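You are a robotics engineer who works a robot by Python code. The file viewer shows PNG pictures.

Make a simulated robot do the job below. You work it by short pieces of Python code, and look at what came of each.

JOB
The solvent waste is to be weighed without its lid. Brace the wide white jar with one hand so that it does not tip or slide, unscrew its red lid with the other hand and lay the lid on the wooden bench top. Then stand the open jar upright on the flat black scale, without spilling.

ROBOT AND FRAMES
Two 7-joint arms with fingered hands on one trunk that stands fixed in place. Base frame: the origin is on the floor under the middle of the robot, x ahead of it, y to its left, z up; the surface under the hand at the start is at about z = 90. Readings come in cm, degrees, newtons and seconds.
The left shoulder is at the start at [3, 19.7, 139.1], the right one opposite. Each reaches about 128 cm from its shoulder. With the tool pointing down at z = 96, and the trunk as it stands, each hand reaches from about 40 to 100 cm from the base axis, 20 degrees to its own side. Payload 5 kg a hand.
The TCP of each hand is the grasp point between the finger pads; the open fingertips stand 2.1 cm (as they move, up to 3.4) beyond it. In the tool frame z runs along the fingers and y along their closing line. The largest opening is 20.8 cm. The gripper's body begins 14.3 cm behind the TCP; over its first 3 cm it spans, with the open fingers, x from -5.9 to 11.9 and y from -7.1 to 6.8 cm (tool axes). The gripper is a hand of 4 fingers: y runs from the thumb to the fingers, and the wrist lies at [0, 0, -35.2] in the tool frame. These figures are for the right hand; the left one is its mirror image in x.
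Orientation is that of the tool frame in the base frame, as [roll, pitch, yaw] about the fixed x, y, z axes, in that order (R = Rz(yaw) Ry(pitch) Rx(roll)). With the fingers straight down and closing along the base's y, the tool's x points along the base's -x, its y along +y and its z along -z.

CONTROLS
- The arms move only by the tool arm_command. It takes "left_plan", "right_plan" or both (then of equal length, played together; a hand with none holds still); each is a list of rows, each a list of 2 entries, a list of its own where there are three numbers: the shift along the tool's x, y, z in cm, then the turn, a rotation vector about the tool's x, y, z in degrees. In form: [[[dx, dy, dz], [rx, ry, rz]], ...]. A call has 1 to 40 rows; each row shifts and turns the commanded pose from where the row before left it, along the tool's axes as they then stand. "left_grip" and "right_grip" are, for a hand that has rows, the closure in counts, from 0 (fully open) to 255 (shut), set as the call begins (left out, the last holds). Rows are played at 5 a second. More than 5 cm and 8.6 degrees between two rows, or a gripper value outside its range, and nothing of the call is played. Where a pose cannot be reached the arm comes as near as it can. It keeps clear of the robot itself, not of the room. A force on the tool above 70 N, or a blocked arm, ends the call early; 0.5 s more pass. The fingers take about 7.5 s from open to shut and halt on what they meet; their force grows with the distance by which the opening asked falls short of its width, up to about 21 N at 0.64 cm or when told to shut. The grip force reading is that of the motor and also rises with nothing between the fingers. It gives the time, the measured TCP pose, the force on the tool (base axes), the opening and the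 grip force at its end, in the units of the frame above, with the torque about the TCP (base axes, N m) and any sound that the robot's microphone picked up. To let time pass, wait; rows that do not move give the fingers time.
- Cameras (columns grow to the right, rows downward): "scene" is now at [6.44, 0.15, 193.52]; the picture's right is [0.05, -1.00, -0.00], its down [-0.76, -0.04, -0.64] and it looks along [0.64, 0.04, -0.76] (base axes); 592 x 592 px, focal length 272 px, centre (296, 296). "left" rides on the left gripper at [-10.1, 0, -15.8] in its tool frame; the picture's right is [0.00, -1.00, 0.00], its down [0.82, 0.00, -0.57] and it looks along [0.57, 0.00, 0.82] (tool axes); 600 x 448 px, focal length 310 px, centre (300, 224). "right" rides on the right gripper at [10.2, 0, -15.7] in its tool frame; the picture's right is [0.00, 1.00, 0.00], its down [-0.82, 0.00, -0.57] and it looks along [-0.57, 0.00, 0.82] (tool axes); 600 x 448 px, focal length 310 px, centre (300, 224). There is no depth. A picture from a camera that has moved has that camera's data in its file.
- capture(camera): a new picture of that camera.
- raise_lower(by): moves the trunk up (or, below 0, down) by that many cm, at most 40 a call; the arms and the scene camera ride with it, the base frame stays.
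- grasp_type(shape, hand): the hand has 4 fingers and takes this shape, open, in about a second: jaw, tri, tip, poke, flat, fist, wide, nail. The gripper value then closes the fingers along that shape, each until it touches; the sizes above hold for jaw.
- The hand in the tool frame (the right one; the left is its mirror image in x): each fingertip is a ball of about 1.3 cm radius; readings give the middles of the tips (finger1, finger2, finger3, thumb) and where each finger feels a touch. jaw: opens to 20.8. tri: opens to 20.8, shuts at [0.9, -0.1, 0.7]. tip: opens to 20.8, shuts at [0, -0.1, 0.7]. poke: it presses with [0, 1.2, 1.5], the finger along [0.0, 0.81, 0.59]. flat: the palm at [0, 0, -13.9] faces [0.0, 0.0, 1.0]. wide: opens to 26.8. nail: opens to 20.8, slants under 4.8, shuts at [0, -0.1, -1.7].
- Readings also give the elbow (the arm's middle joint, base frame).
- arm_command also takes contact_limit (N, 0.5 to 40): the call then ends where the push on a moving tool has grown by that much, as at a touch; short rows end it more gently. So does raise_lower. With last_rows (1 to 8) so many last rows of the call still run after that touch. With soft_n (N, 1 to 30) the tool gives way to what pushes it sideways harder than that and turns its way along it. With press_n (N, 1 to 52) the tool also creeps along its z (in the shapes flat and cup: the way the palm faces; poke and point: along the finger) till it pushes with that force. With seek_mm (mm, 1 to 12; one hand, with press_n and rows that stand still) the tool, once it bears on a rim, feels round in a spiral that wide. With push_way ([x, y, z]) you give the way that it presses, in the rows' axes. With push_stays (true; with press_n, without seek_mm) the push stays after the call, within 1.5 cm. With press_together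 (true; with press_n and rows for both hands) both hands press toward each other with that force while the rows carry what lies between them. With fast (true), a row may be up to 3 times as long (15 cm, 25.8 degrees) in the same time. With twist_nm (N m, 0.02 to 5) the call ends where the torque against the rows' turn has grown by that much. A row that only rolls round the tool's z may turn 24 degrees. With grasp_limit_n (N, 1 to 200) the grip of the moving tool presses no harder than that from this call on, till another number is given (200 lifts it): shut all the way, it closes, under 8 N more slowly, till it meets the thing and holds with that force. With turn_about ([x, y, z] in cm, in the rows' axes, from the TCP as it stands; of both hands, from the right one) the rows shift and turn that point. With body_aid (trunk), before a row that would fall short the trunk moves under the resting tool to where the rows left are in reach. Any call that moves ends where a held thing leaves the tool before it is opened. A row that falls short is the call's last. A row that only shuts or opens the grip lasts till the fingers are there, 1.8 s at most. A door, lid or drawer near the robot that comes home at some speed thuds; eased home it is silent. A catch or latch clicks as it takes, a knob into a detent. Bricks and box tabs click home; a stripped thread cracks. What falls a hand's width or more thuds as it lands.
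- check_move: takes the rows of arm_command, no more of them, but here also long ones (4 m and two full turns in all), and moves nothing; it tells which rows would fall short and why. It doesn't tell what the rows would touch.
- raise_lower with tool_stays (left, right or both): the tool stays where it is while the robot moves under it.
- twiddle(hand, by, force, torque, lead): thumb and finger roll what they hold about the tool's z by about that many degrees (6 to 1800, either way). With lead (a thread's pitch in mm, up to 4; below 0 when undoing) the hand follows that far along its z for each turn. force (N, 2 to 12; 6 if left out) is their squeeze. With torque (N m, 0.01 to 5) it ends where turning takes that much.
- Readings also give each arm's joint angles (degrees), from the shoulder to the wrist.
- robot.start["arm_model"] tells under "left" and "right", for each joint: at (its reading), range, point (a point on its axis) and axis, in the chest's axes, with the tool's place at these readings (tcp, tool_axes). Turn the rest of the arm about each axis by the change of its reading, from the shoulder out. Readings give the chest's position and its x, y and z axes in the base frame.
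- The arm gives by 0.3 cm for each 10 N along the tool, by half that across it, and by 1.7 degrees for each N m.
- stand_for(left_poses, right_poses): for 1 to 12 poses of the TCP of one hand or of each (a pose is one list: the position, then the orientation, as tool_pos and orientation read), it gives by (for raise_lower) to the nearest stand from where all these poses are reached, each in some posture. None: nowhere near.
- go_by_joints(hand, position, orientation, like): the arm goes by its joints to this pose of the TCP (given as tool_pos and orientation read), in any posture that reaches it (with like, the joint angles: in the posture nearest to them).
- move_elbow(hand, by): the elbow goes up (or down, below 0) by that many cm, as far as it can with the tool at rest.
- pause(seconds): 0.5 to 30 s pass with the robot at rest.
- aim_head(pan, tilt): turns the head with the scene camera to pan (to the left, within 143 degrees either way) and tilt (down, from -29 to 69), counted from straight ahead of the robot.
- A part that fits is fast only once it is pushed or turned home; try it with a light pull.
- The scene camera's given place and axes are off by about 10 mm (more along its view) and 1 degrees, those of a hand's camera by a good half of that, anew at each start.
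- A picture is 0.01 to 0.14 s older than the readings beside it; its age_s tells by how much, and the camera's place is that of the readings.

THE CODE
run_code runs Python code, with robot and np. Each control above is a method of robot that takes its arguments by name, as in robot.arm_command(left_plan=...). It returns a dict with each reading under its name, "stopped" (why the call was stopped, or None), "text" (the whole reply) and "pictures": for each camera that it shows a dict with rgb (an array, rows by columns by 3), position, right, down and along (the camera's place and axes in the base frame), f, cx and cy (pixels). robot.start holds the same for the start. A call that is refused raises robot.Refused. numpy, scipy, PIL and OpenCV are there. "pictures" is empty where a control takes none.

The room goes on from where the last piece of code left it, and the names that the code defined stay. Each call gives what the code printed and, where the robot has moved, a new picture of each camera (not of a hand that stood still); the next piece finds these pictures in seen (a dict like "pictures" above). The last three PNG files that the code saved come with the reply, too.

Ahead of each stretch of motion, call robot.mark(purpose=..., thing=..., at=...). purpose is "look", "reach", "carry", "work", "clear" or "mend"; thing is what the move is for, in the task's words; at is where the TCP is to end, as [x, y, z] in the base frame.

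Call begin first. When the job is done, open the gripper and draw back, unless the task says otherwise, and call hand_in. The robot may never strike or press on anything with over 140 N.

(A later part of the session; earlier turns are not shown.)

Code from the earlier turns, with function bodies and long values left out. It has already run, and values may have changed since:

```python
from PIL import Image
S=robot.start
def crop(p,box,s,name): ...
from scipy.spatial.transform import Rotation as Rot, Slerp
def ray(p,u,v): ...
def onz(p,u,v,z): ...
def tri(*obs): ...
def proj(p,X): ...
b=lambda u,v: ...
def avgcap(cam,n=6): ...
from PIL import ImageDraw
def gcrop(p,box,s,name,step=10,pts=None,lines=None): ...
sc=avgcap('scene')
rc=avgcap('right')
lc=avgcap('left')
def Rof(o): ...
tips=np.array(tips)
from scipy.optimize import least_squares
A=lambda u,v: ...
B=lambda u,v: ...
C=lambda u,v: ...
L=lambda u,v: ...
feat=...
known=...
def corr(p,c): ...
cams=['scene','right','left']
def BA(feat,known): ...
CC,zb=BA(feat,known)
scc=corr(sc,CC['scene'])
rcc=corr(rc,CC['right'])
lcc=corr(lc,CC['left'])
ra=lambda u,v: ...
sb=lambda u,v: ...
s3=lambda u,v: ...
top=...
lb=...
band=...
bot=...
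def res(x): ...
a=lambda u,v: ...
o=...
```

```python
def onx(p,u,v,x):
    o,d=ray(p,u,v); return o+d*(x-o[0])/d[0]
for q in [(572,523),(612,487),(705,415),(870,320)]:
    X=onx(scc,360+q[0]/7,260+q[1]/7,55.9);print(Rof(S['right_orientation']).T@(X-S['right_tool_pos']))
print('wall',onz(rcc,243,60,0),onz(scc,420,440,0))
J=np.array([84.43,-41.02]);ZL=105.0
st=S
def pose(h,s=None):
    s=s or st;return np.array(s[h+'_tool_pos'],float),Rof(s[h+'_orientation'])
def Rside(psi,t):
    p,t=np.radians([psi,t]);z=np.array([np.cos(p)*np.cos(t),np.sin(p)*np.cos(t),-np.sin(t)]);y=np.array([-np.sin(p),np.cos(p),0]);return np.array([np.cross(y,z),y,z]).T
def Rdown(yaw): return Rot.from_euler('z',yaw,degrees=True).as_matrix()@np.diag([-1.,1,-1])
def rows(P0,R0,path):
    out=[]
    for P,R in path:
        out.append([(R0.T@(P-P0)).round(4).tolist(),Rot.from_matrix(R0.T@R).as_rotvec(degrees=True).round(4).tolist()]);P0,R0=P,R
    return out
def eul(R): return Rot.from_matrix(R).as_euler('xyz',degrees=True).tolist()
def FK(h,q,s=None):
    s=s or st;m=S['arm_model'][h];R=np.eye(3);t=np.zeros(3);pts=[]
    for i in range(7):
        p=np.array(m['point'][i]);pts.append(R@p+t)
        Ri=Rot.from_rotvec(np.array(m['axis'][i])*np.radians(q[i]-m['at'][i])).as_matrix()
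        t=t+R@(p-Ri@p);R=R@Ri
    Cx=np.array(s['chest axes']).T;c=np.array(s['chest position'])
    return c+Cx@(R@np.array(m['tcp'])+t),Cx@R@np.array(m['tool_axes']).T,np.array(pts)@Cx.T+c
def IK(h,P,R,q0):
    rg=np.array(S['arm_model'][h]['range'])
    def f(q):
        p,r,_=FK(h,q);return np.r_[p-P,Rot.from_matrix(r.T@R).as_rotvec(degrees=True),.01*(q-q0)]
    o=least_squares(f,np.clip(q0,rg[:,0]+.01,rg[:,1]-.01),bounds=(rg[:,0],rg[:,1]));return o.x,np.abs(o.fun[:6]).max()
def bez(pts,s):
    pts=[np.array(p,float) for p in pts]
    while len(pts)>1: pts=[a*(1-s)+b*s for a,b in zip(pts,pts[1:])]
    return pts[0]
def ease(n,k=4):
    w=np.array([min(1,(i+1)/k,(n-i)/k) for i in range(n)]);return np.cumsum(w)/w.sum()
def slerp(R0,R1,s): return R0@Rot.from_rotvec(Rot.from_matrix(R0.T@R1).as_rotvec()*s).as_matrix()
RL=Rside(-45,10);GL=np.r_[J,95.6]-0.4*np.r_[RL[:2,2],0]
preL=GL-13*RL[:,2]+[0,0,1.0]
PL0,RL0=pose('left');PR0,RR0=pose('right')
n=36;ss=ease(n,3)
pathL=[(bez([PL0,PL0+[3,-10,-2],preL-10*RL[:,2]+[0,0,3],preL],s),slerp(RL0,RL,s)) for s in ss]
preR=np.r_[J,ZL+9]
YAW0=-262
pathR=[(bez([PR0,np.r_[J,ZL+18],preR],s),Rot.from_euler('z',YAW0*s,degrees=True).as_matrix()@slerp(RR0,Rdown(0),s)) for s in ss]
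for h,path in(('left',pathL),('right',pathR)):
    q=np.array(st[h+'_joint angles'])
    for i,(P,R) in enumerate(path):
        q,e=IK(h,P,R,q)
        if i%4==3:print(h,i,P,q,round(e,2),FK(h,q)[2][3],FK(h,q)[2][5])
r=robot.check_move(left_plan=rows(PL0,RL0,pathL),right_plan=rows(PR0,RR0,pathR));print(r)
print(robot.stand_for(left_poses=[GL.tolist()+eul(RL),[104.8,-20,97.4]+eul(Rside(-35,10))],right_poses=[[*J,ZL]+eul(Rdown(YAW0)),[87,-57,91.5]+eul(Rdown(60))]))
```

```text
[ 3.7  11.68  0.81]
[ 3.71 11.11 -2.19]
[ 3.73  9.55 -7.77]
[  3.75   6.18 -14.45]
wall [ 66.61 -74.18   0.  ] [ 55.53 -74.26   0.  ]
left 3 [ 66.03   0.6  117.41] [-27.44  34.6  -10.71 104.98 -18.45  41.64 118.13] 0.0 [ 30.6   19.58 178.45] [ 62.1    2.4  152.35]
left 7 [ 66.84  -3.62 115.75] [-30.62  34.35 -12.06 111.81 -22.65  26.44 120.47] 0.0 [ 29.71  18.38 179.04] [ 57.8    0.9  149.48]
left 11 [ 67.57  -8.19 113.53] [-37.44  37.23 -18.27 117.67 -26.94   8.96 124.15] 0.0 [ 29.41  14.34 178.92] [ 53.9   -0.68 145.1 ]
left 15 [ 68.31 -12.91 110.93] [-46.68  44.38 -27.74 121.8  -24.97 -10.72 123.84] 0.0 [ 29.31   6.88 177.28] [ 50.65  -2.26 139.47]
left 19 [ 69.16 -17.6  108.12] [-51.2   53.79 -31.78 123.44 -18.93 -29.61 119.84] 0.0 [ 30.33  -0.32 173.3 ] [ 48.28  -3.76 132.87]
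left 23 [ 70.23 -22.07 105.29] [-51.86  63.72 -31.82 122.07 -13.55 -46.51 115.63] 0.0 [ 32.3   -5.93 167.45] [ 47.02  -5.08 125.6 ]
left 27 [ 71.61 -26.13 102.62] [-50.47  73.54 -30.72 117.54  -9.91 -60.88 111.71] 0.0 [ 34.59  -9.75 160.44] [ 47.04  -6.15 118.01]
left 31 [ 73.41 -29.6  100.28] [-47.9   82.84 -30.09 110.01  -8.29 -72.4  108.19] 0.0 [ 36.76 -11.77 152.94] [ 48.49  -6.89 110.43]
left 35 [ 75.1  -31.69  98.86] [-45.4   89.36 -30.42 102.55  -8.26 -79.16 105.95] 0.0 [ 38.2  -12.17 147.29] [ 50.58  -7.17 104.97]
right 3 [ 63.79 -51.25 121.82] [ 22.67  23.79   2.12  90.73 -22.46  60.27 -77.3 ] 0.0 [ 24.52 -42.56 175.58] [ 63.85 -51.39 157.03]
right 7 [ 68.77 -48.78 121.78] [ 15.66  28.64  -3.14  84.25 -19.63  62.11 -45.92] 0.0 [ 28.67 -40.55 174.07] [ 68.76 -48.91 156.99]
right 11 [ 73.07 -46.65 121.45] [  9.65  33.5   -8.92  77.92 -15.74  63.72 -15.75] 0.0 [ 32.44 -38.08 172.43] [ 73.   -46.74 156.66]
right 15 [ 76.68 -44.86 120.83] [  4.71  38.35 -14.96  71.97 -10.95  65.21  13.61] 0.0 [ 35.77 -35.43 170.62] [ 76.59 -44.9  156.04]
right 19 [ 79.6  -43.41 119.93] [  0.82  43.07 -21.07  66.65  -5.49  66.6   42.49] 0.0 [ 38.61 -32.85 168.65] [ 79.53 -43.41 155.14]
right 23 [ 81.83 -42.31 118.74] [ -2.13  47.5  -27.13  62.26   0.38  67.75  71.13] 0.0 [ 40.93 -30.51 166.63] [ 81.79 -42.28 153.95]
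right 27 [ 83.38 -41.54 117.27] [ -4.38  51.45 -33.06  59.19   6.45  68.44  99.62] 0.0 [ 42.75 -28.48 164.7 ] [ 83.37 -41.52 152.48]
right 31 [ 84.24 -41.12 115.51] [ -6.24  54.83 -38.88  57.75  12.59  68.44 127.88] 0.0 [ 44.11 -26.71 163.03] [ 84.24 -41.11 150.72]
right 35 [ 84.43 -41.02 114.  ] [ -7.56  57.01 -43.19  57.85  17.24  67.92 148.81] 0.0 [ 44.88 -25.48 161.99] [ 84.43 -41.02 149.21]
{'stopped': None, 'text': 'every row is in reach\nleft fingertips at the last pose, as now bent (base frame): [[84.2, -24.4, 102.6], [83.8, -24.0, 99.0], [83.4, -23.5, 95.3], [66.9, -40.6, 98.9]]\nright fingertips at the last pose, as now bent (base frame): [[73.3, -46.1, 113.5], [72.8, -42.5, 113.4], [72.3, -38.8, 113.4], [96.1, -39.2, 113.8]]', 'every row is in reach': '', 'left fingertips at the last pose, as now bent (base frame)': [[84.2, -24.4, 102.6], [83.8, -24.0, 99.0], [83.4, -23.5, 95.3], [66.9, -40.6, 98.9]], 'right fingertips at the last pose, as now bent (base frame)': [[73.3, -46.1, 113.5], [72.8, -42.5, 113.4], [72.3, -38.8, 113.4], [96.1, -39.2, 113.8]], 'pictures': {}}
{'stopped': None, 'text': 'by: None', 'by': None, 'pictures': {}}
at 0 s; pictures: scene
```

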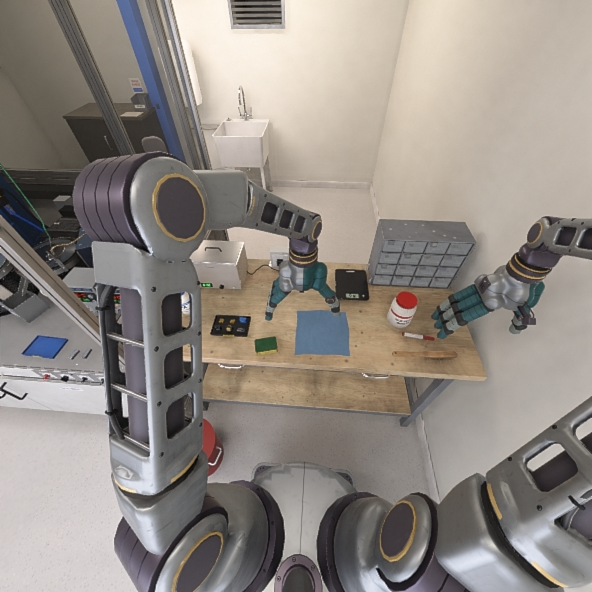

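```python
print('grasp',robot.stand_for(left_poses=[GL.tolist()+eul(RL)])['text'])
for psi in (-45,-35,-25,-15):
    print('scale',psi,robot.stand_for(left_poses=[[104.8,-20,97.4]+eul(Rside(psi,10))])['text'],IK('left',np.array([104.8,-20,97.4]),Rside(psi,10),np.array([-45,89,-30,102,-8,-79,106.])))
print('lid',robot.stand_for(right_poses=[[*J,ZL]+eul(Rdown(YAW0))])['text'])
for p in ([87,-57,91.5],[85,-57,91.5],[83,-57,91.5],[72,-30,91.5]):
  for yw in (0,60,90):
    print(p,yw,robot.stand_for(right_poses=[p+eul(Rdown(yw))])['text'],IK('right',np.array(p),Rdown(yw),np.array([-7,57,-43,58,17,68,-100.])))
```

```text
grasp by: -10.0
scale -45 by: -20.0 (array([-20.5 ,  99.04, -43.52,  52.47, -28.81, -57.62, 129.2 ]), np.float64(0.026913224016126946))
scale -35 by: -20.0 (array([-24.49,  96.4 , -37.55,  60.42, -16.51, -53.23, 117.77]), np.float64(0.018269638823383616))
scale -25 by: -20.0 (array([-27.96,  95.64, -33.37,  63.88,  -0.86, -49.65, 106.36]), np.float64(0.014679973611066544))
scale -15 by: -20.0 (array([-30.67,  96.17, -29.57,  63.42,  16.87, -47.13,  93.45]), np.float64(0.014997266824735789))
lid by: 0.0
[87, -57, 91.5] 0 by: None (array([  20.63,   83.77,  -38.1 ,   14.7 ,   20.08,   74.98, -116.49]), np.float64(0.20041512651933147))
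[87, -57, 91.5] 60 by: None (array([  24.01,   81.46,   -6.9 ,   16.54,  -11.86,   73.72, -172.  ]), np.float64(0.22842781221751807))
[87, -57, 91.5] 90 by: None (array([  46.28,   79.06,   65.28,   52.25,  -88.87,   77.06, -172.  ]), np.float64(3.464587736166024))
[85, -57, 91.5] 0 by: None (array([  16.33,   76.92,  -36.97,   32.04,   19.15,   66.32, -119.81]), np.float64(0.0207517423844763))
[85, -57, 91.5] 60 by: None (array([  22.52,   74.16,  -11.26,   32.16,   -8.05,   65.56, -172.  ]), np.float64(0.028355534560205342))
[85, -57, 91.5] 90 by: None (array([  47.96,   78.55,   65.61,   54.4 ,  -88.72,   77.33, -172.  ]), np.float64(2.744851257930904))
[83, -57, 91.5] 0 by: None (array([  14.33,   72.91,  -36.37,   41.8 ,   18.61,   61.23, -121.76]), np.float64(0.007707927783670243))
[83, -57, 91.5] 60 by: None (array([  21.91,   69.64,  -12.16,   41.86,   -7.7 ,   60.38, -172.  ]), np.float64(0.01803465202827681))
[83, -57, 91.5] 90 by: None (array([  49.7 ,   78.  ,   65.87,   56.64,  -88.49,   77.51, -172.  ]), np.float64(2.1492776946136374))
[72, -30, 91.5] 0 by: 0.0 (array([ -11.52,   59.31,  -34.19,   90.71,   16.49,   33.43, -110.62]), np.float64(0.01047569915814961))
[72, -30, 91.5] 60 by: 0.0 (array([  -2.14,   55.28,  -19.66,   90.72,   -6.99,   32.62, -153.12]), np.float64(0.009805019619656593))
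[72, -30, 91.5] 90 by: 0.0 (array([   4.83,   53.81,   -9.37,   90.73,  -22.07,   34.2 , -172.  ]), np.float64(0.011114216940891911))
at 0 s; pictures: scene
```

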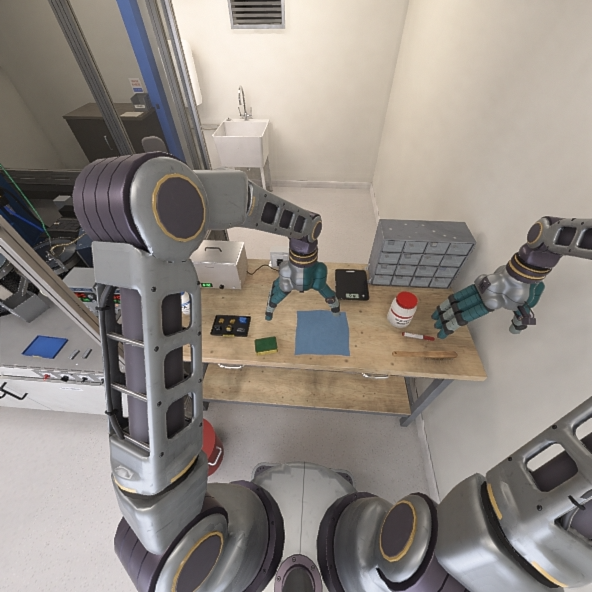

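```python
def chk(left=None,right=None):
    kw={}
    if left: kw['left_plan']=rows(*pose('left'),left)
    if right: kw['right_plan']=rows(*pose('right'),right)
    return ' | '.join(l for l in robot.check_move(**kw)['text'].split('\n') if 'fingertips' not in l)
sub=lambda p:p[2::3]
SC=np.array([104.8,-20.05])
print(chk(left=sub(pathL)+[(GL,RL)]))
for psi in (-45,-35,-25):
    print(psi,chk(left=sub(pathL)+[(GL,RL),(GL+[0,0,5],RL),(np.r_[SC,101],Rside(psi,10)),(np.r_[SC,97.4],Rside(psi,10))]))
turn=[(np.r_[J,ZL],Rdown(YAW0+a)) for a in (0,80,160,240,300)]
for p in ([85,-57,91.5],[83,-57,91.5],[82,-58,91.5],[80,-62,91.5],[73,-63,91.5]):
    R_=sub(pathR)+turn+[(np.r_[J,ZL+5],Rdown(YAW0+300)),(np.r_[p[:2],ZL+3],Rdown(45)),(np.array(p),Rdown(45))]
    L_=sub(pathL)+[(GL,RL)]*(len(R_)-12)
    print(p,chk(left=L_,right=R_),robot.stand_for(right_poses=[p+eul(Rdown(45))])['text'])
```

```text
every row is in reach
-45 every row is in reach
-35 every row is in reach
-25 every row is in reach
[85, -57, 91.5] every row is in reach by: None
[83, -57, 91.5] every row is in reach by: None
[82, -58, 91.5] every row is in reach by: None
[80, -62, 91.5] every row is in reach by: None
[73, -63, 91.5] every row is in reach by: -10.0
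at 0 s; pictures: scene
```

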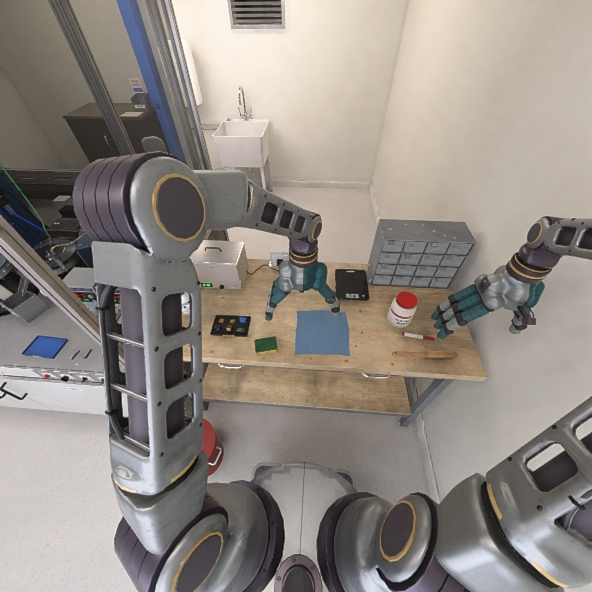

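```python
def show(r,hs=('left','right')):
    print('stopped:',r['stopped'],'t',r.get('clock'))
    for l in r['text'].split('\n'):
        if any(l.startswith(h) for h in hs) or not l.startswith(('left','right','head','chest axes','clock')): print('  ',l)
def go(left=None,right=None,**kw):
    global st
    if left: kw['left_plan']=rows(*pose('left'),left)
    if right: kw['right_plan']=rows(*pose('right'),right)
    r=robot.arm_command(**kw);st={**st,**r};show(r);return r
robot.mark(purpose='reach',thing='wide white jar (left hand) and its red lid (right hand)',at=GL.round(1).tolist())
r=go(pathL,pathR,left_grip=55,right_grip=100)
```

```text
stopped: None t 8.4
   left_tool_pos: [75.09, -31.57, 99.09]
   left_orientation: [178.6, 80.0, 133.7]
   left_ft_force: [0.6, -0.3, -0.1]
   left_moment: [0.02, 0.01, -0.02]
   left_grip_width: 16.05
   left_grip_force: 0.1
   left_shape: jaw
   left_fingertips: [[-3.72, 9.47, 0.9], [0.02, 9.4, 0.9], [3.78, 9.39, 0.93], [0.01, -9.59, 0.62]]
   left_joint angles: [-45.7, 88.6, -30.1, 103.8, -8.0, -79.7, 105.1]
   left_elbow: [38.12, -11.9, 148.15]
   right_tool_pos: [84.41, -40.98, 114.32]
   right_orientation: [180.0, -0.3, -82.1]
   right_ft_force: [0.1, -0.6, 0.2]
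   right_moment: [-0.03, 0.0, 0.0]
   right_grip_width: 12.52
   right_grip_force: 0.2
   right_shape: jaw
   right_fingertips: [[3.7, 7.52, 0.73], [-0.01, 7.57, 0.81], [-3.7, 7.56, 0.85], [-0.06, -7.84, 0.58]]
   right_joint angles: [-7.9, 55.3, -41.7, 59.6, 15.0, 66.9, 149.9]
   right_elbow: [44.14, -25.41, 163.17]
   left joints allow a turn about the tool's z of: [10.0, -190.0]
   right joints allow a turn about the tool's z of: [20.0, -350.0]
   trunk travel left (down, up): [-24.3, 24.7]
   chest position: [0.53, -0.32, 139.08]
at 8 s; pictures: scene, right, left
```

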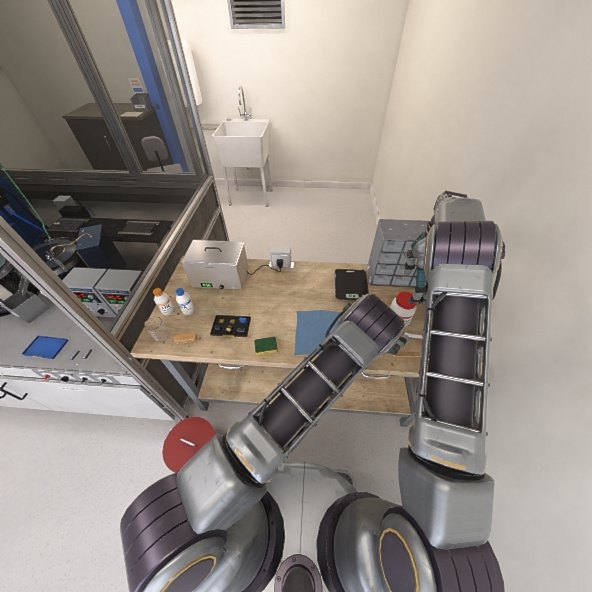

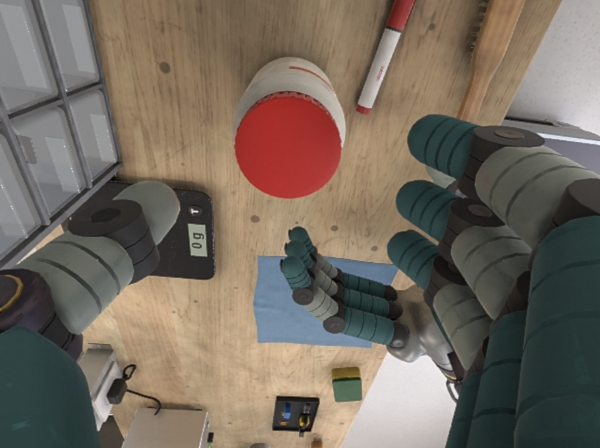

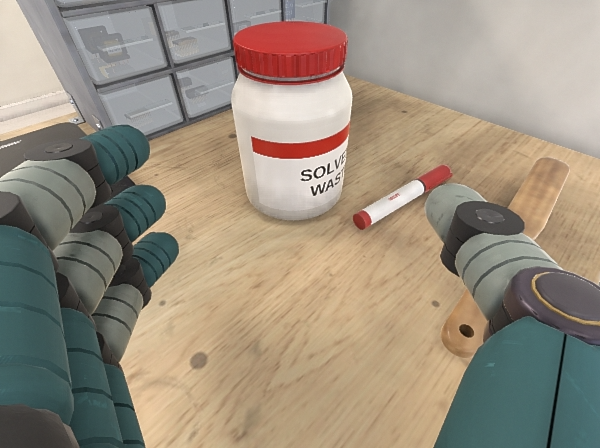

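```python
r1=avgcap('right',3);l1=avgcap('left',3)
r1c=corr(r1,CC['right']);l1c=corr(l1,CC['left'])
def circ(c,z,R): 
    t=np.linspace(0,2*np.pi,60);return np.c_[c[0]+R*np.cos(t),c[1]+R*np.sin(t),np.full(60,z)]
model=[(105,4.27),(103.08,4.27),(97.77,5),(90,5)]
gcrop(r1,(200,40,380,220),6,'a.png',lines=[proj(r1c,circ(J,*m)) for m in model[:3]])
gcrop(l1,(200,5,390,235),5,'b.png',lines=[proj(l1c,circ(J,*m)) for m in model])
```

```text
at 8 s; pictures: a.png, b.png
```

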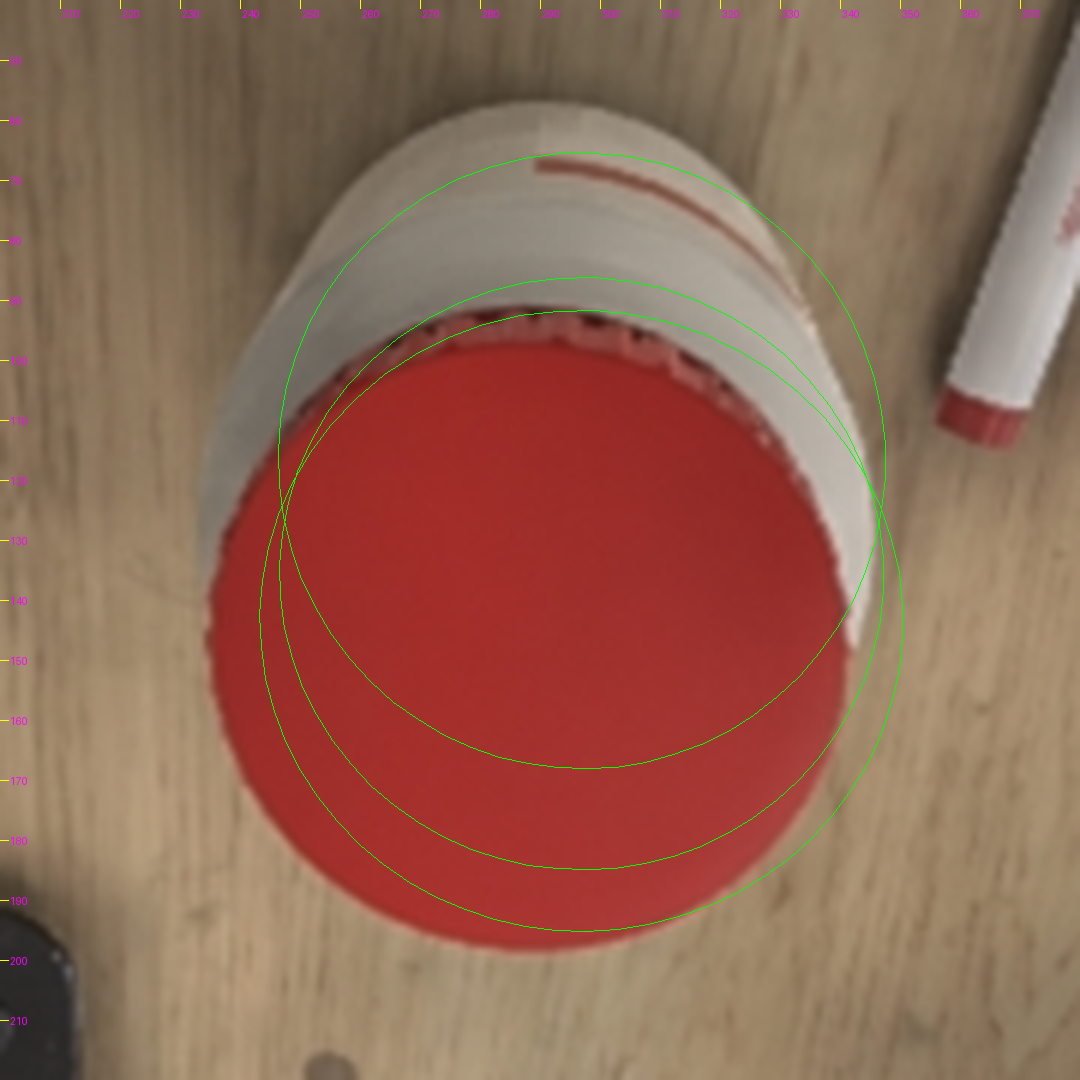

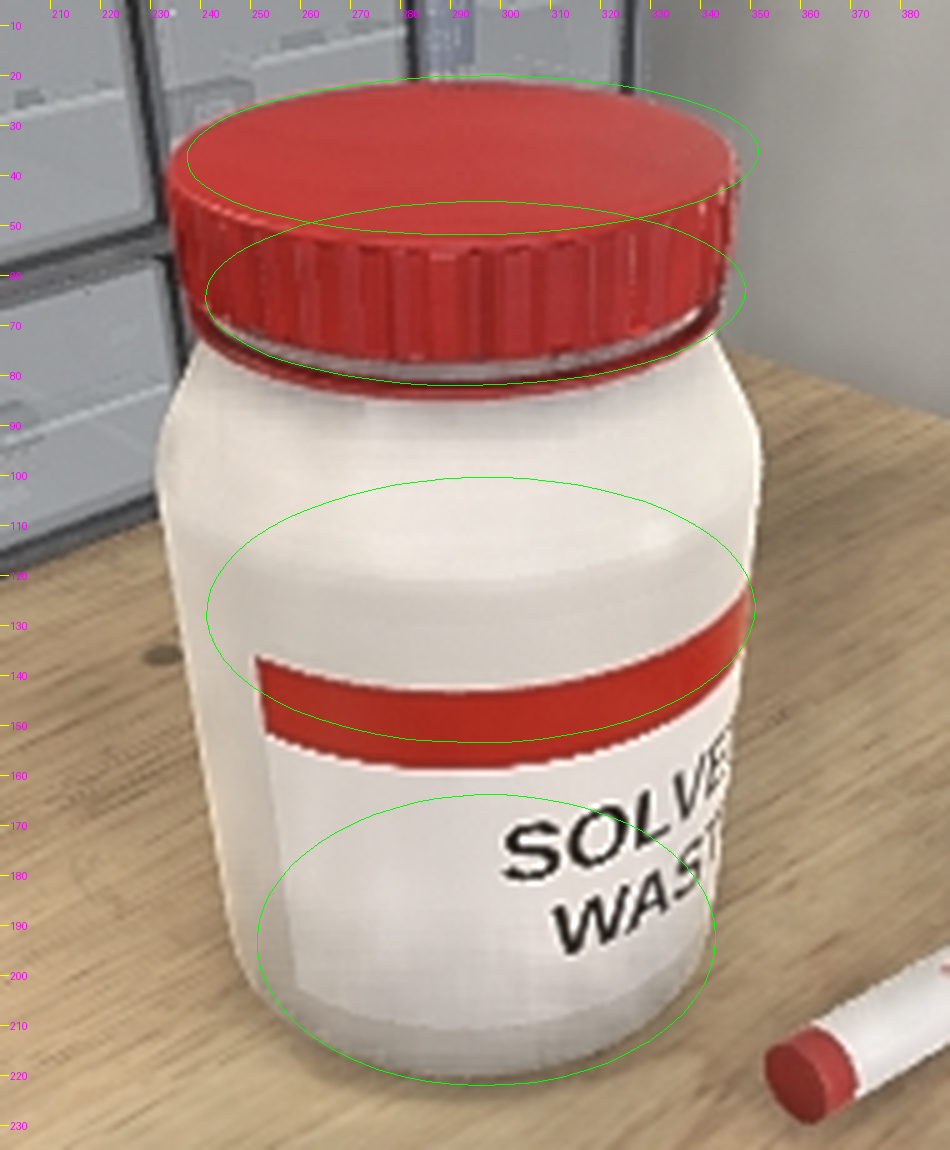

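```python
def tipsof(s):
    return np.array([np.array(s[h+'_tool_pos'])+Rof(s[h+'_orientation'])@np.array(t) for h in('left','right') for t in s[h+'_fingertips']])
t1=tipsof(st);st1=dict(st)
gcrop(r1,(0,0,600,448),2,'a.png',50,pts=proj(r1c,t1))
gcrop(l1,(0,0,600,448),2,'b.png',50,pts=proj(l1c,t1[:4]))
for q in [(164,67),(255,219),(376,249),(317,230)]:
    X=onz(r1c,*q,zb);print(X,proj(l1c,X),proj(scc,X),proj(rcc,X),proj(lcc,X))
```

```text
[ 99.88 -42.91  89.59] [228.91 136.91] [396.63 295.3 ] [347.56 288.  ] [ 952.44 -419.11]
[ 88.79 -23.28  89.59] [121.55 261.33] [359.44 310.38] [452.36 246.33] [ 589.11 -173.47]
[ 68.93 -19.66  89.59] [212.79 517.49] [354.58 345.45] [508.51 148.17] [477.98  67.91]
[ 79.1  -22.33  89.59] [164.49 343.82] [358.97 326.71] [472.22 203.62] [533.04 -35.4 ]
at 8 s; pictures: a.png, b.png
```

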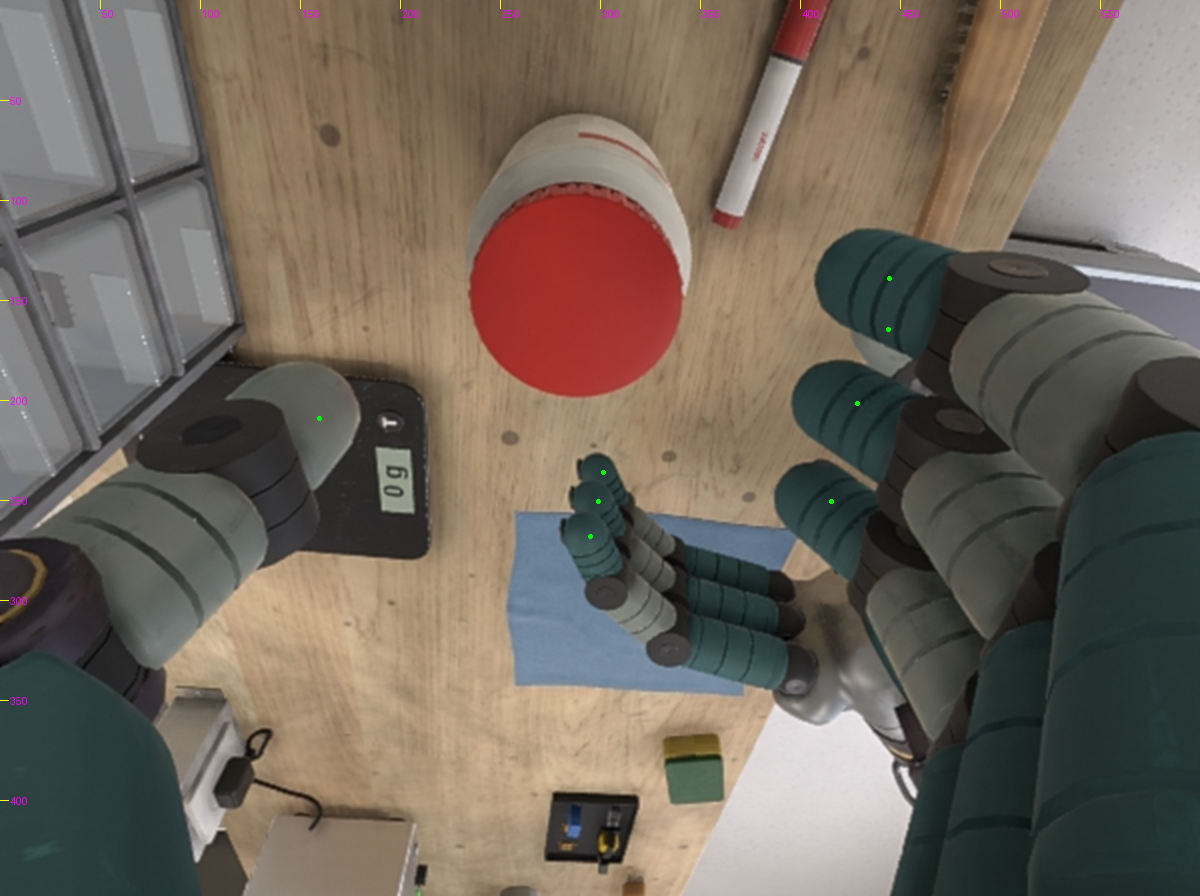

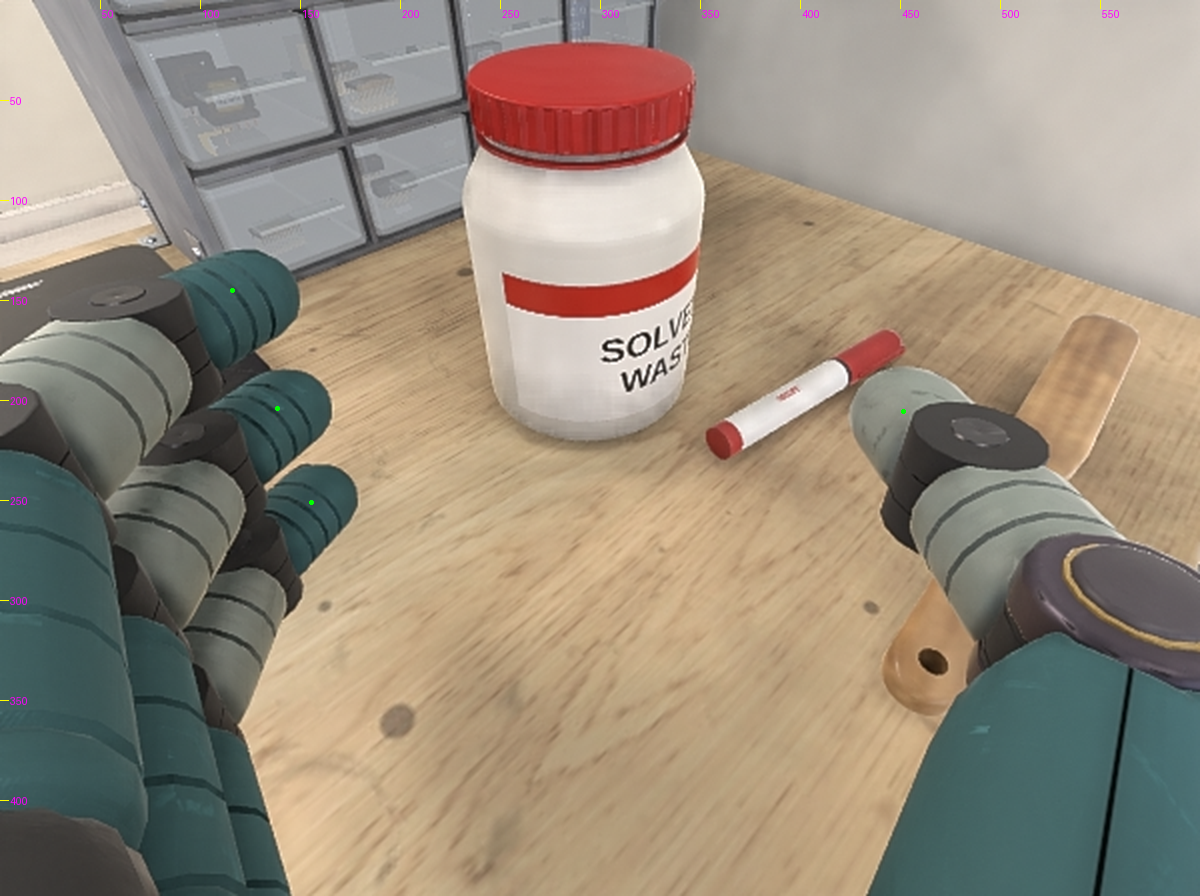

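```python
R1=lambda u,v:('right',r1,u/2,v/2);L1=lambda u,v:('left',l1,u/2,v/2)
f2={k:(list(v[0]),v[1]) for k,v in feat.items()}
f2['K8'][0].append(R1(864,53));f2['K4'][0].append(R1(749,497))
f2['K5']=([A(1133,509),R1(669,456),L1(397,720)],1)
f2['K9']=([R1(329,134),L1(465,272),('right',rc,320+205/8,195+726/8)],1)
f2['K10']=([R1(510,438),A(1123,359)],1)
f2['K11']=([C(459,481),L1(808,223)],1)
f2['hole'][0].append(L1(933,661));f2['btn'][0].append(R1(390,422))
f2['g1'][0].extend([R1(125,195),L1(343,139)])
f2['c3']=([R1(516,512),A(1019,366)],0);f2['c4']=([R1(516,685),A(680,358)],0)
del f2['lid']
k2=known+[(t1[0],R1(585,534),1.5),(t1[1],R1(592,500),1.5),(t1[2],R1(597,471),1.5),
(t1[4],R1(869,279),3),(t1[5],R1(838,404),3),(t1[6],R1(815,500),3),(t1[7],R1(307,412),4),
(t1[0],L1(243,301),3),(t1[1],L1(283,413),3),(t1[2],L1(316,503),3),(t1[3],L1(905,415),4)]
lidpts=[('right',rc,320+u/8,195+v/8) for u,v in [(265,790),(300,700),(400,630),(540,600),(660,635),(737,740),(690,840),(600,903),(460,928),(330,892)]]+\
 [('right',r1,200+u/6,40+v/6) for u,v in [(207,640),(240,780),(350,897),(530,953),(700,912),(810,790),(849,650),(540,340),(700,390),(340,405)]]+\
 [('left',l1,200+u/5,5+v/5) for u,v in [(167,170),(250,108),(450,81),(650,104),(738,160),(450,244),(300,227),(620,222)]]+\
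 [('scene',sc,378+u/18,283+v/18) for u,v in [(480,147),(620,180),(718,315),(680,400),(380,190)]]
def corr(p,c):
    M=np.array([p['right'],p['down'],p['along']]).T
    M2=M@Rot.from_rotvec(c[3:6],degrees=True).as_matrix()
    q=dict(p);q['position']=np.array(p['position'])+M@c[:3];q['right'],q['down'],q['along']=M2.T
    if len(c)>6:q['f']=p['f']*(1+c[6]/100)
    return q
def BA(feat,known,fs):
    names=list(feat)
    def res(x):
        cc={c:x[7*i:7*i+7] for i,c in enumerate(cams)};zb=x[21];lid=x[22:26];P=x[26:].reshape(-1,3);r=[];cache={}
        def cp(c,p):
            if id(p) not in cache: cache[id(p)]=corr(p,cc[c])
            return cache[id(p)]
        for c in cams:
            s=1 if c=='scene' else .6
            r+=list(cc[c]/(s*np.array([.8,.8,1.6,.8,.8,.8,fs])))
        r.append((zb-90)/1.5)
        for n,X in zip(names,P):
            for c,p,u,v in feat[n][0]:
                r+=list((proj(cp(c,p),X)-[u,v])/(.5 if c=='scene' else .8))
            if feat[n][1]: r.append((X[2]-zb)/.05)
        for X,(c,p,u,v),s in known: r+=list((proj(cp(c,p),X)-[u,v])/s)
        for c,p,u,v in lidpts: r.append((np.linalg.norm(onz(cp(c,p),u,v,lid[2])[:2]-lid[:2])-lid[3])/(.2 if c!='right' else .13))
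        return np.array(r)
    x0=np.r_[np.zeros(21),90,84.5,-41,105,4.27,np.concatenate([tri(*[o[1:] for o in feat[n][0]])[0] for n in names])]
    o=least_squares(res,x0,loss='soft_l1');x=o.x
    sd=np.sqrt(np.diag(np.linalg.inv(o.jac.T@o.jac)))
    print('cost',o.cost,len(o.fun),'zb',x[21],sd[21],'maxres',np.abs(o.fun).max(),'lid',x[22:26],sd[22:26])
    CC={c:x[7*i:7*i+7] for i,c in enumerate(cams)};print(CC)
    print({n:X for n,X in zip(names,x[26:].reshape(-1,3)) if n in('btn','g1','m1','m2','hole')})
    return CC,x[21],x[22:26]
o1=BA(f2,k2,.01);o2=BA(f2,k2,2.5)
```

```text
cost 30.740931454132227 241 zb 90.00466760755324 0.11603239718961882 maxres 2.0586425954451424 lid [ 84.64 -40.58 105.08   4.28] [0.09 0.07 0.08 0.03]
{'scene': array([ 0.48,  0.28, -1.95,  0.96, -1.65, -0.62,  0.  ]), 'right': array([ 0.64, -0.03,  1.37, -0.48,  0.06,  0.81,  0.  ]), 'left': array([ 0.39, -0.22,  0.09, -0.39, -0.36,  0.29,  0.  ])}
{'hole': array([ 64.24, -35.29,  94.07]), 'm1': array([ 74.46, -49.53,  91.57]), 'm2': array([ 75.62, -41.61,  91.32]), 'g1': array([106.5 , -40.4 ,  97.46]), 'btn': array([ 96.57, -25.15,  91.89])}
cost 28.614372584193347 241 zb 90.087433809295 0.1238744962630904 maxres 2.1638263025645585 lid [ 84.63 -40.59 105.09   4.28] [0.09 0.07 0.08 0.03]
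{'scene': array([ 0.04,  0.36, -3.42,  0.97, -1.35, -0.65,  1.84]), 'right': array([ 0.59, -0.03,  1.11, -0.49,  0.17,  0.91,  0.85]), 'left': array([ 0.32, -0.16, -0.09, -0.19, -0.19,  0.36,  0.95])}
{'hole': array([ 64.25, -35.26,  94.08]), 'm1': array([ 74.51, -49.49,  91.56]), 'm2': array([ 75.68, -41.58,  91.3 ]), 'g1': array([106.43, -40.44,  97.47]), 'btn': array([ 96.49, -25.2 ,  91.94])}
at 8 s; pictures: none, as the robot has not moved
```

```python
CC,zb,lid=o2;zb=90.03;J=lid[:2].copy();ZL=lid[2]
GL=np.r_[J,96.0]-0.5*np.r_[RL[:2,2],0]+0.1*RL[:,1]
P0,R0=pose('left')
path=[(bez([P0,GL-6*RL[:,2],GL],s),slerp(R0,RL,s)) for s in ease(9,3)]
robot.mark(purpose='reach',thing='wide white jar',at=GL.round(1).tolist())
r=go(path,left_grip=95,contact_limit=6)
print(GL)
```

```text
stopped: None t 14.1
   left_tool_pos: [84.17, -40.31, 96.01]
   left_orientation: [178.8, 80.0, 133.8]
   left_ft_force: [0.4, -0.4, -0.5]
   left_moment: [0.03, 0.01, 0.01]
   left_grip_width: 12.8
   left_grip_force: 0.1
   left_shape: jaw
   left_fingertips: [[-3.7, 7.7, 0.8], [0.05, 7.72, 0.84], [3.67, 7.68, 0.85], [0.07, -7.97, 0.61]]
   left_joint angles: [-42.7, 95.1, -29.0, 80.8, -7.8, -64.1, 106.3]
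   left_elbow: [39.17, -11.92, 141.88]
   right_tool_pos: [84.44, -40.97, 114.31]
   right_orientation: [180.0, -0.3, -82.0]
   right_ft_force: [0.1, 0.5, 0.0]
   right_moment: [-0.04, 0.01, -0.03]
   right_grip_width: 12.52
   right_grip_force: 0.1
   right_shape: jaw
   right_fingertips: [[3.7, 7.52, 0.73], [-0.01, 7.57, 0.81], [-3.7, 7.56, 0.85], [-0.06, -7.84, 0.58]]
   right_joint angles: [-8.0, 55.2, -41.8, 59.7, 14.9, 67.0, 149.9]
   right_elbow: [44.11, -25.44, 163.22]
   left joints allow a turn about the tool's z of: [310.0, -170.0]
   trunk travel left (down, up): [-24.3, 24.7]
   chest position: [0.64, -0.28, 138.83]
[ 84.35 -40.18  96.  ]
at 14 s; pictures: scene, left
```

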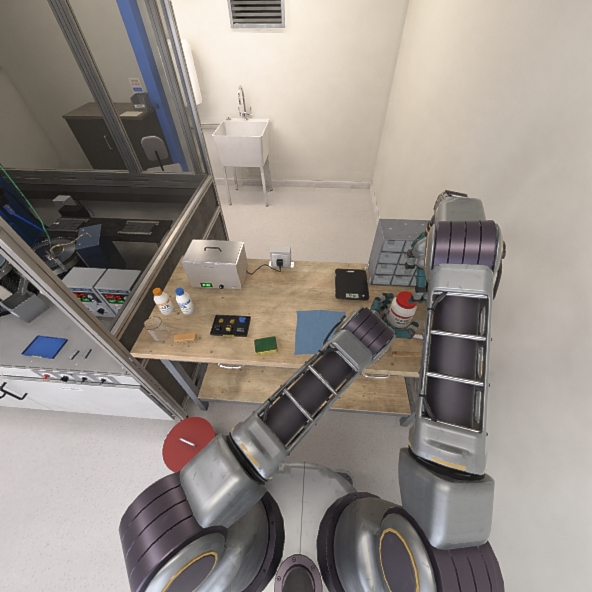

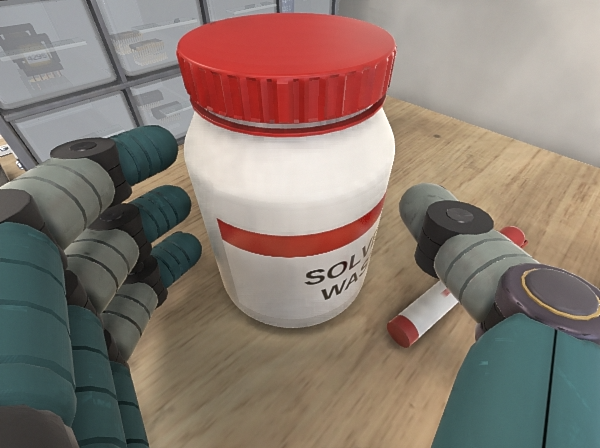

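```python
l2=avgcap('left',2)
r=go([(GL,RL)]*8,left_grip=255)
r2=avgcap('right',3);r2c=corr(r2,CC['right']);l3=avgcap('left',3);l3c=corr(l3,CC['left'])
model=[(ZL,4.28),(103.4,4.28),(100.5,5.15),(90.4,5.1)]
gcrop(r2,(170,20,420,240),4,'a.png',lines=[proj(r2c,circ(J,*m)) for m in model[:1]],pts=proj(r2c,tipsof(st)))
gcrop(l3,(130,0,470,350),3,'b.png',20,lines=[proj(l3c,circ(J,*m)) for m in model])
```

```text
stopped: None t 16.2
   left_tool_pos: [84.37, -40.3, 96.01]
   left_orientation: [-177.4, 80.1, 137.7]
   left_ft_force: [-0.4, -0.5, 0.7]
   left_mean force: [0.07, 0.0, 0.16]
   left_moment: [0.02, -0.01, 0.01]
   left_grip_width: 9.5
   left_grip_force: 20.6
   left_shape: jaw
   left_fingertips: [[-3.68, 5.78, 0.75], [-0.05, 5.77, 0.81], [3.74, 5.68, 0.74], [0.06, -6.61, 0.49]]
   left_touch: [[-3.69, 4.79, 0.57], [-0.06, 4.73, 1.05], [3.7, 4.6, 1.02], [0.03, -5.23, 0.43]]
   left_joint angles: [-42.3, 95.0, -28.9, 80.6, -8.4, -63.9, 106.9]
   left_elbow: [39.57, -11.27, 141.88]
   right_tool_pos: [84.43, -40.98, 114.3]
   right_orientation: [180.0, -0.3, -82.1]
   right_ft_force: [-0.1, -0.3, -0.1]
   right_mean force: [-0.09, 0.1, -0.12]
   right_moment: [0.0, 0.04, 0.02]
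   right_grip_width: 12.52
   right_grip_force: 0.1
   right_shape: jaw
   right_fingertips: [[3.7, 7.52, 0.73], [-0.01, 7.57, 0.81], [-3.7, 7.56, 0.85], [-0.06, -7.84, 0.58]]
   right_joint angles: [-8.0, 55.2, -41.8, 59.7, 14.9, 67.0, 149.9]
   right_elbow: [43.92, -25.19, 163.24]
   left joints allow a turn about the tool's z of: [310.0, -170.0]
   trunk travel left (down, up): [-24.3, 24.7]
   chest position: [0.63, -0.29, 138.83]
at 16 s; pictures: scene, left, a.png, b.png
```

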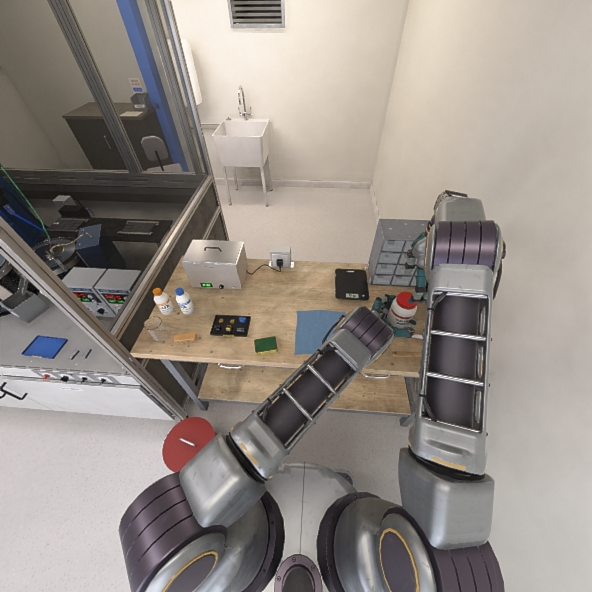

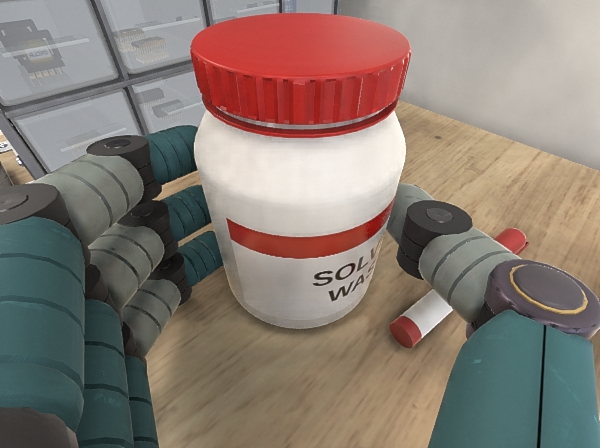

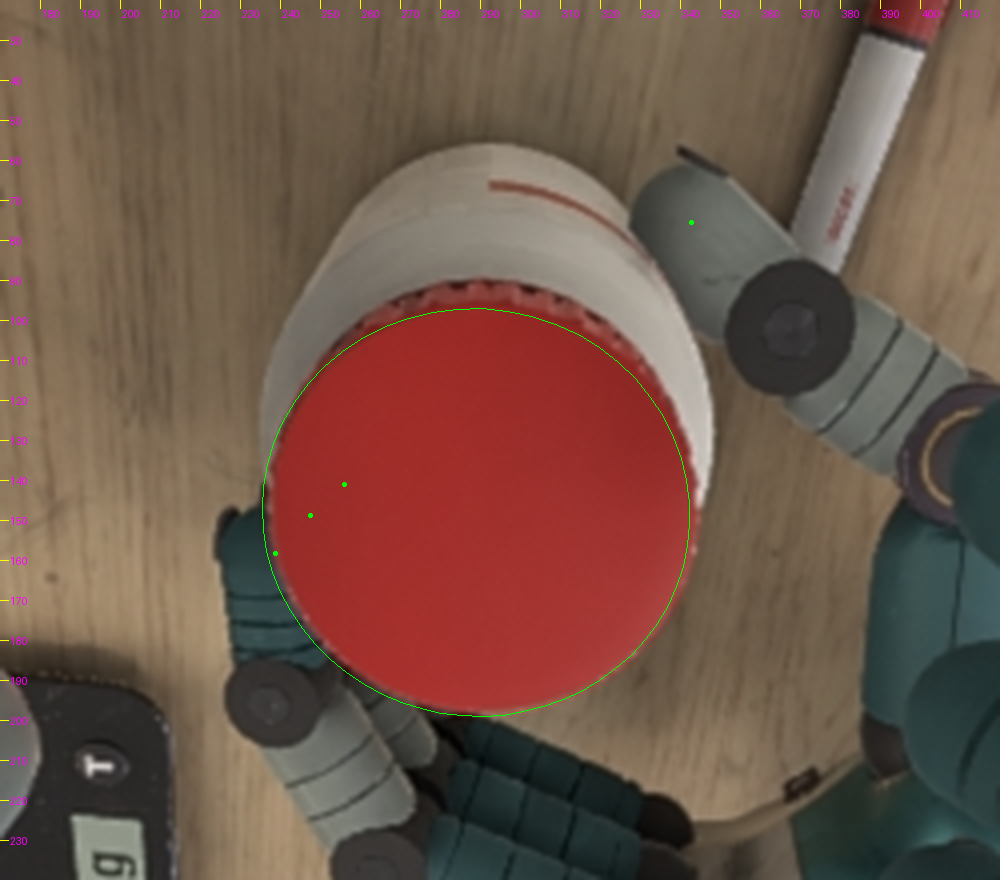

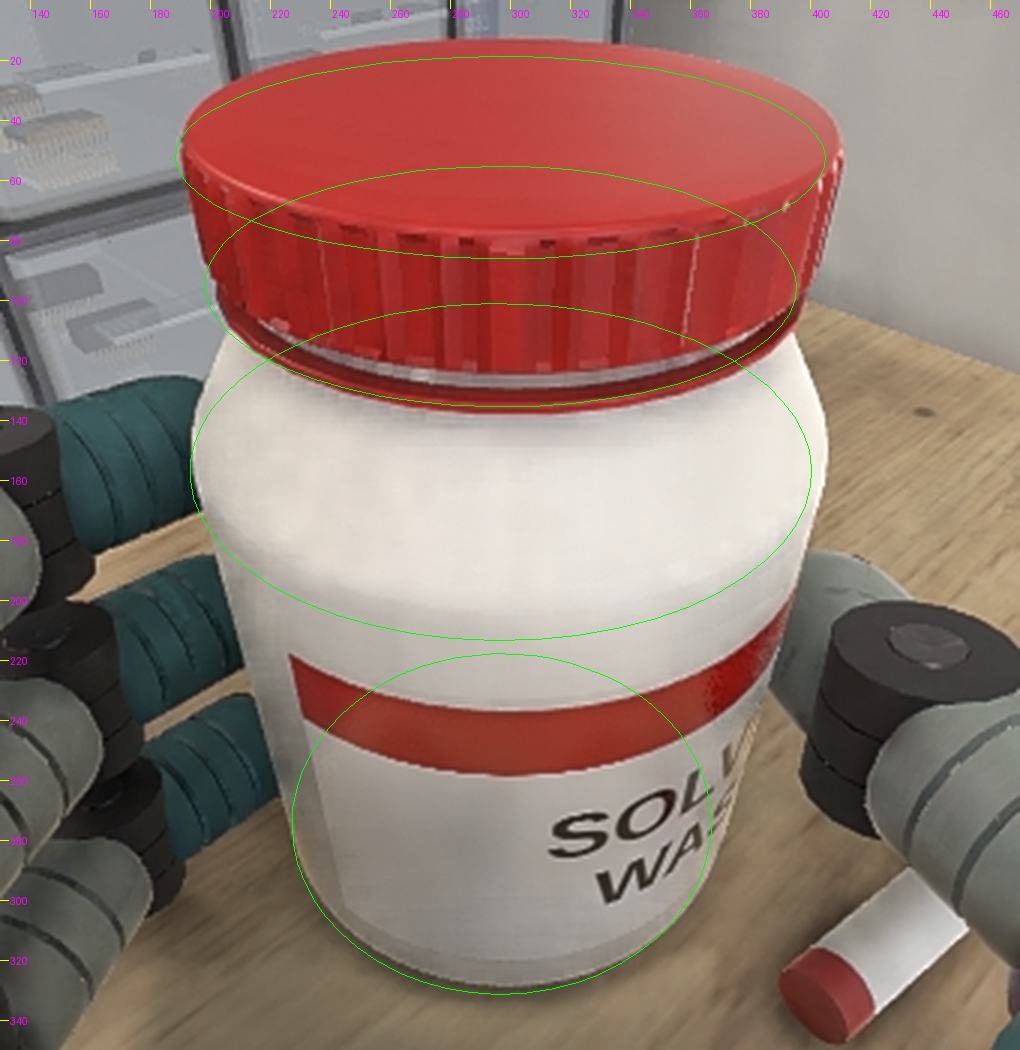

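```python
J=np.array([84.53,-40.75]);ZL=105.2
YAW=-272;RG=Rdown(YAW);GR=np.r_[J,105.2]+0.15*RG[:,1]
P0,R0=pose('right')
path=[(bez([P0,GR+[0,0,4],GR],s),slerp(R0,RG,s)) for s in ease(7,3)]
robot.mark(purpose='reach',thing='red lid',at=GR.round(1).tolist())
r=go(right=path,right_grip=118,contact_limit=6)
print(GR)
l4=avgcap('left',2);gcrop(l4,(100,0,500,260),3,'b.png',20)
```

```text
stopped: None t 21.0
   left_tool_pos: [84.37, -40.28, 96.01]
   left_orientation: [-177.4, 80.1, 137.7]
   left_ft_force: [0.8, -0.1, 0.3]
   left_moment: [0.03, -0.01, 0.01]
   left_grip_width: 9.42
   left_grip_force: 21.4
   left_shape: jaw
   left_fingertips: [[-3.6, 5.85, 0.88], [0.01, 5.86, 0.89], [3.63, 5.75, 0.89], [-0.02, -6.44, 0.62]]
   left_touch: [[-3.69, 4.86, 0.61], [-0.02, 4.67, 1.03], [3.7, 4.67, 1.01], [-0.04, -5.32, 0.35]]
   left_joint angles: [-42.2, 95.0, -28.8, 80.6, -8.4, -63.9, 106.9]
   left_elbow: [39.57, -11.27, 141.88]
   right_tool_pos: [84.27, -40.58, 105.31]
   right_orientation: [179.9, 0.1, -91.8]
   right_ft_force: [-0.7, -1.2, -0.5]
   right_moment: [-0.01, -0.06, 0.01]
   right_grip_width: 11.15
   right_grip_force: 0.1
   right_shape: jaw
   right_fingertips: [[3.69, 6.77, 0.81], [-0.01, 6.76, 0.76], [-3.65, 6.97, 0.81], [-0.03, -7.13, 0.54]]
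   right_joint angles: [-6.5, 60.2, -42.0, 62.3, 18.7, 60.2, 157.4]
   right_elbow: [46.53, -25.13, 159.25]
   right joints allow a turn about the tool's z of: [20.0, -360.0]
   trunk travel left (down, up): [-24.3, 24.7]
   chest position: [0.63, -0.27, 138.83]
[ 84.38 -40.74 105.2 ]
at 21 s; pictures: scene, right, b.png
```

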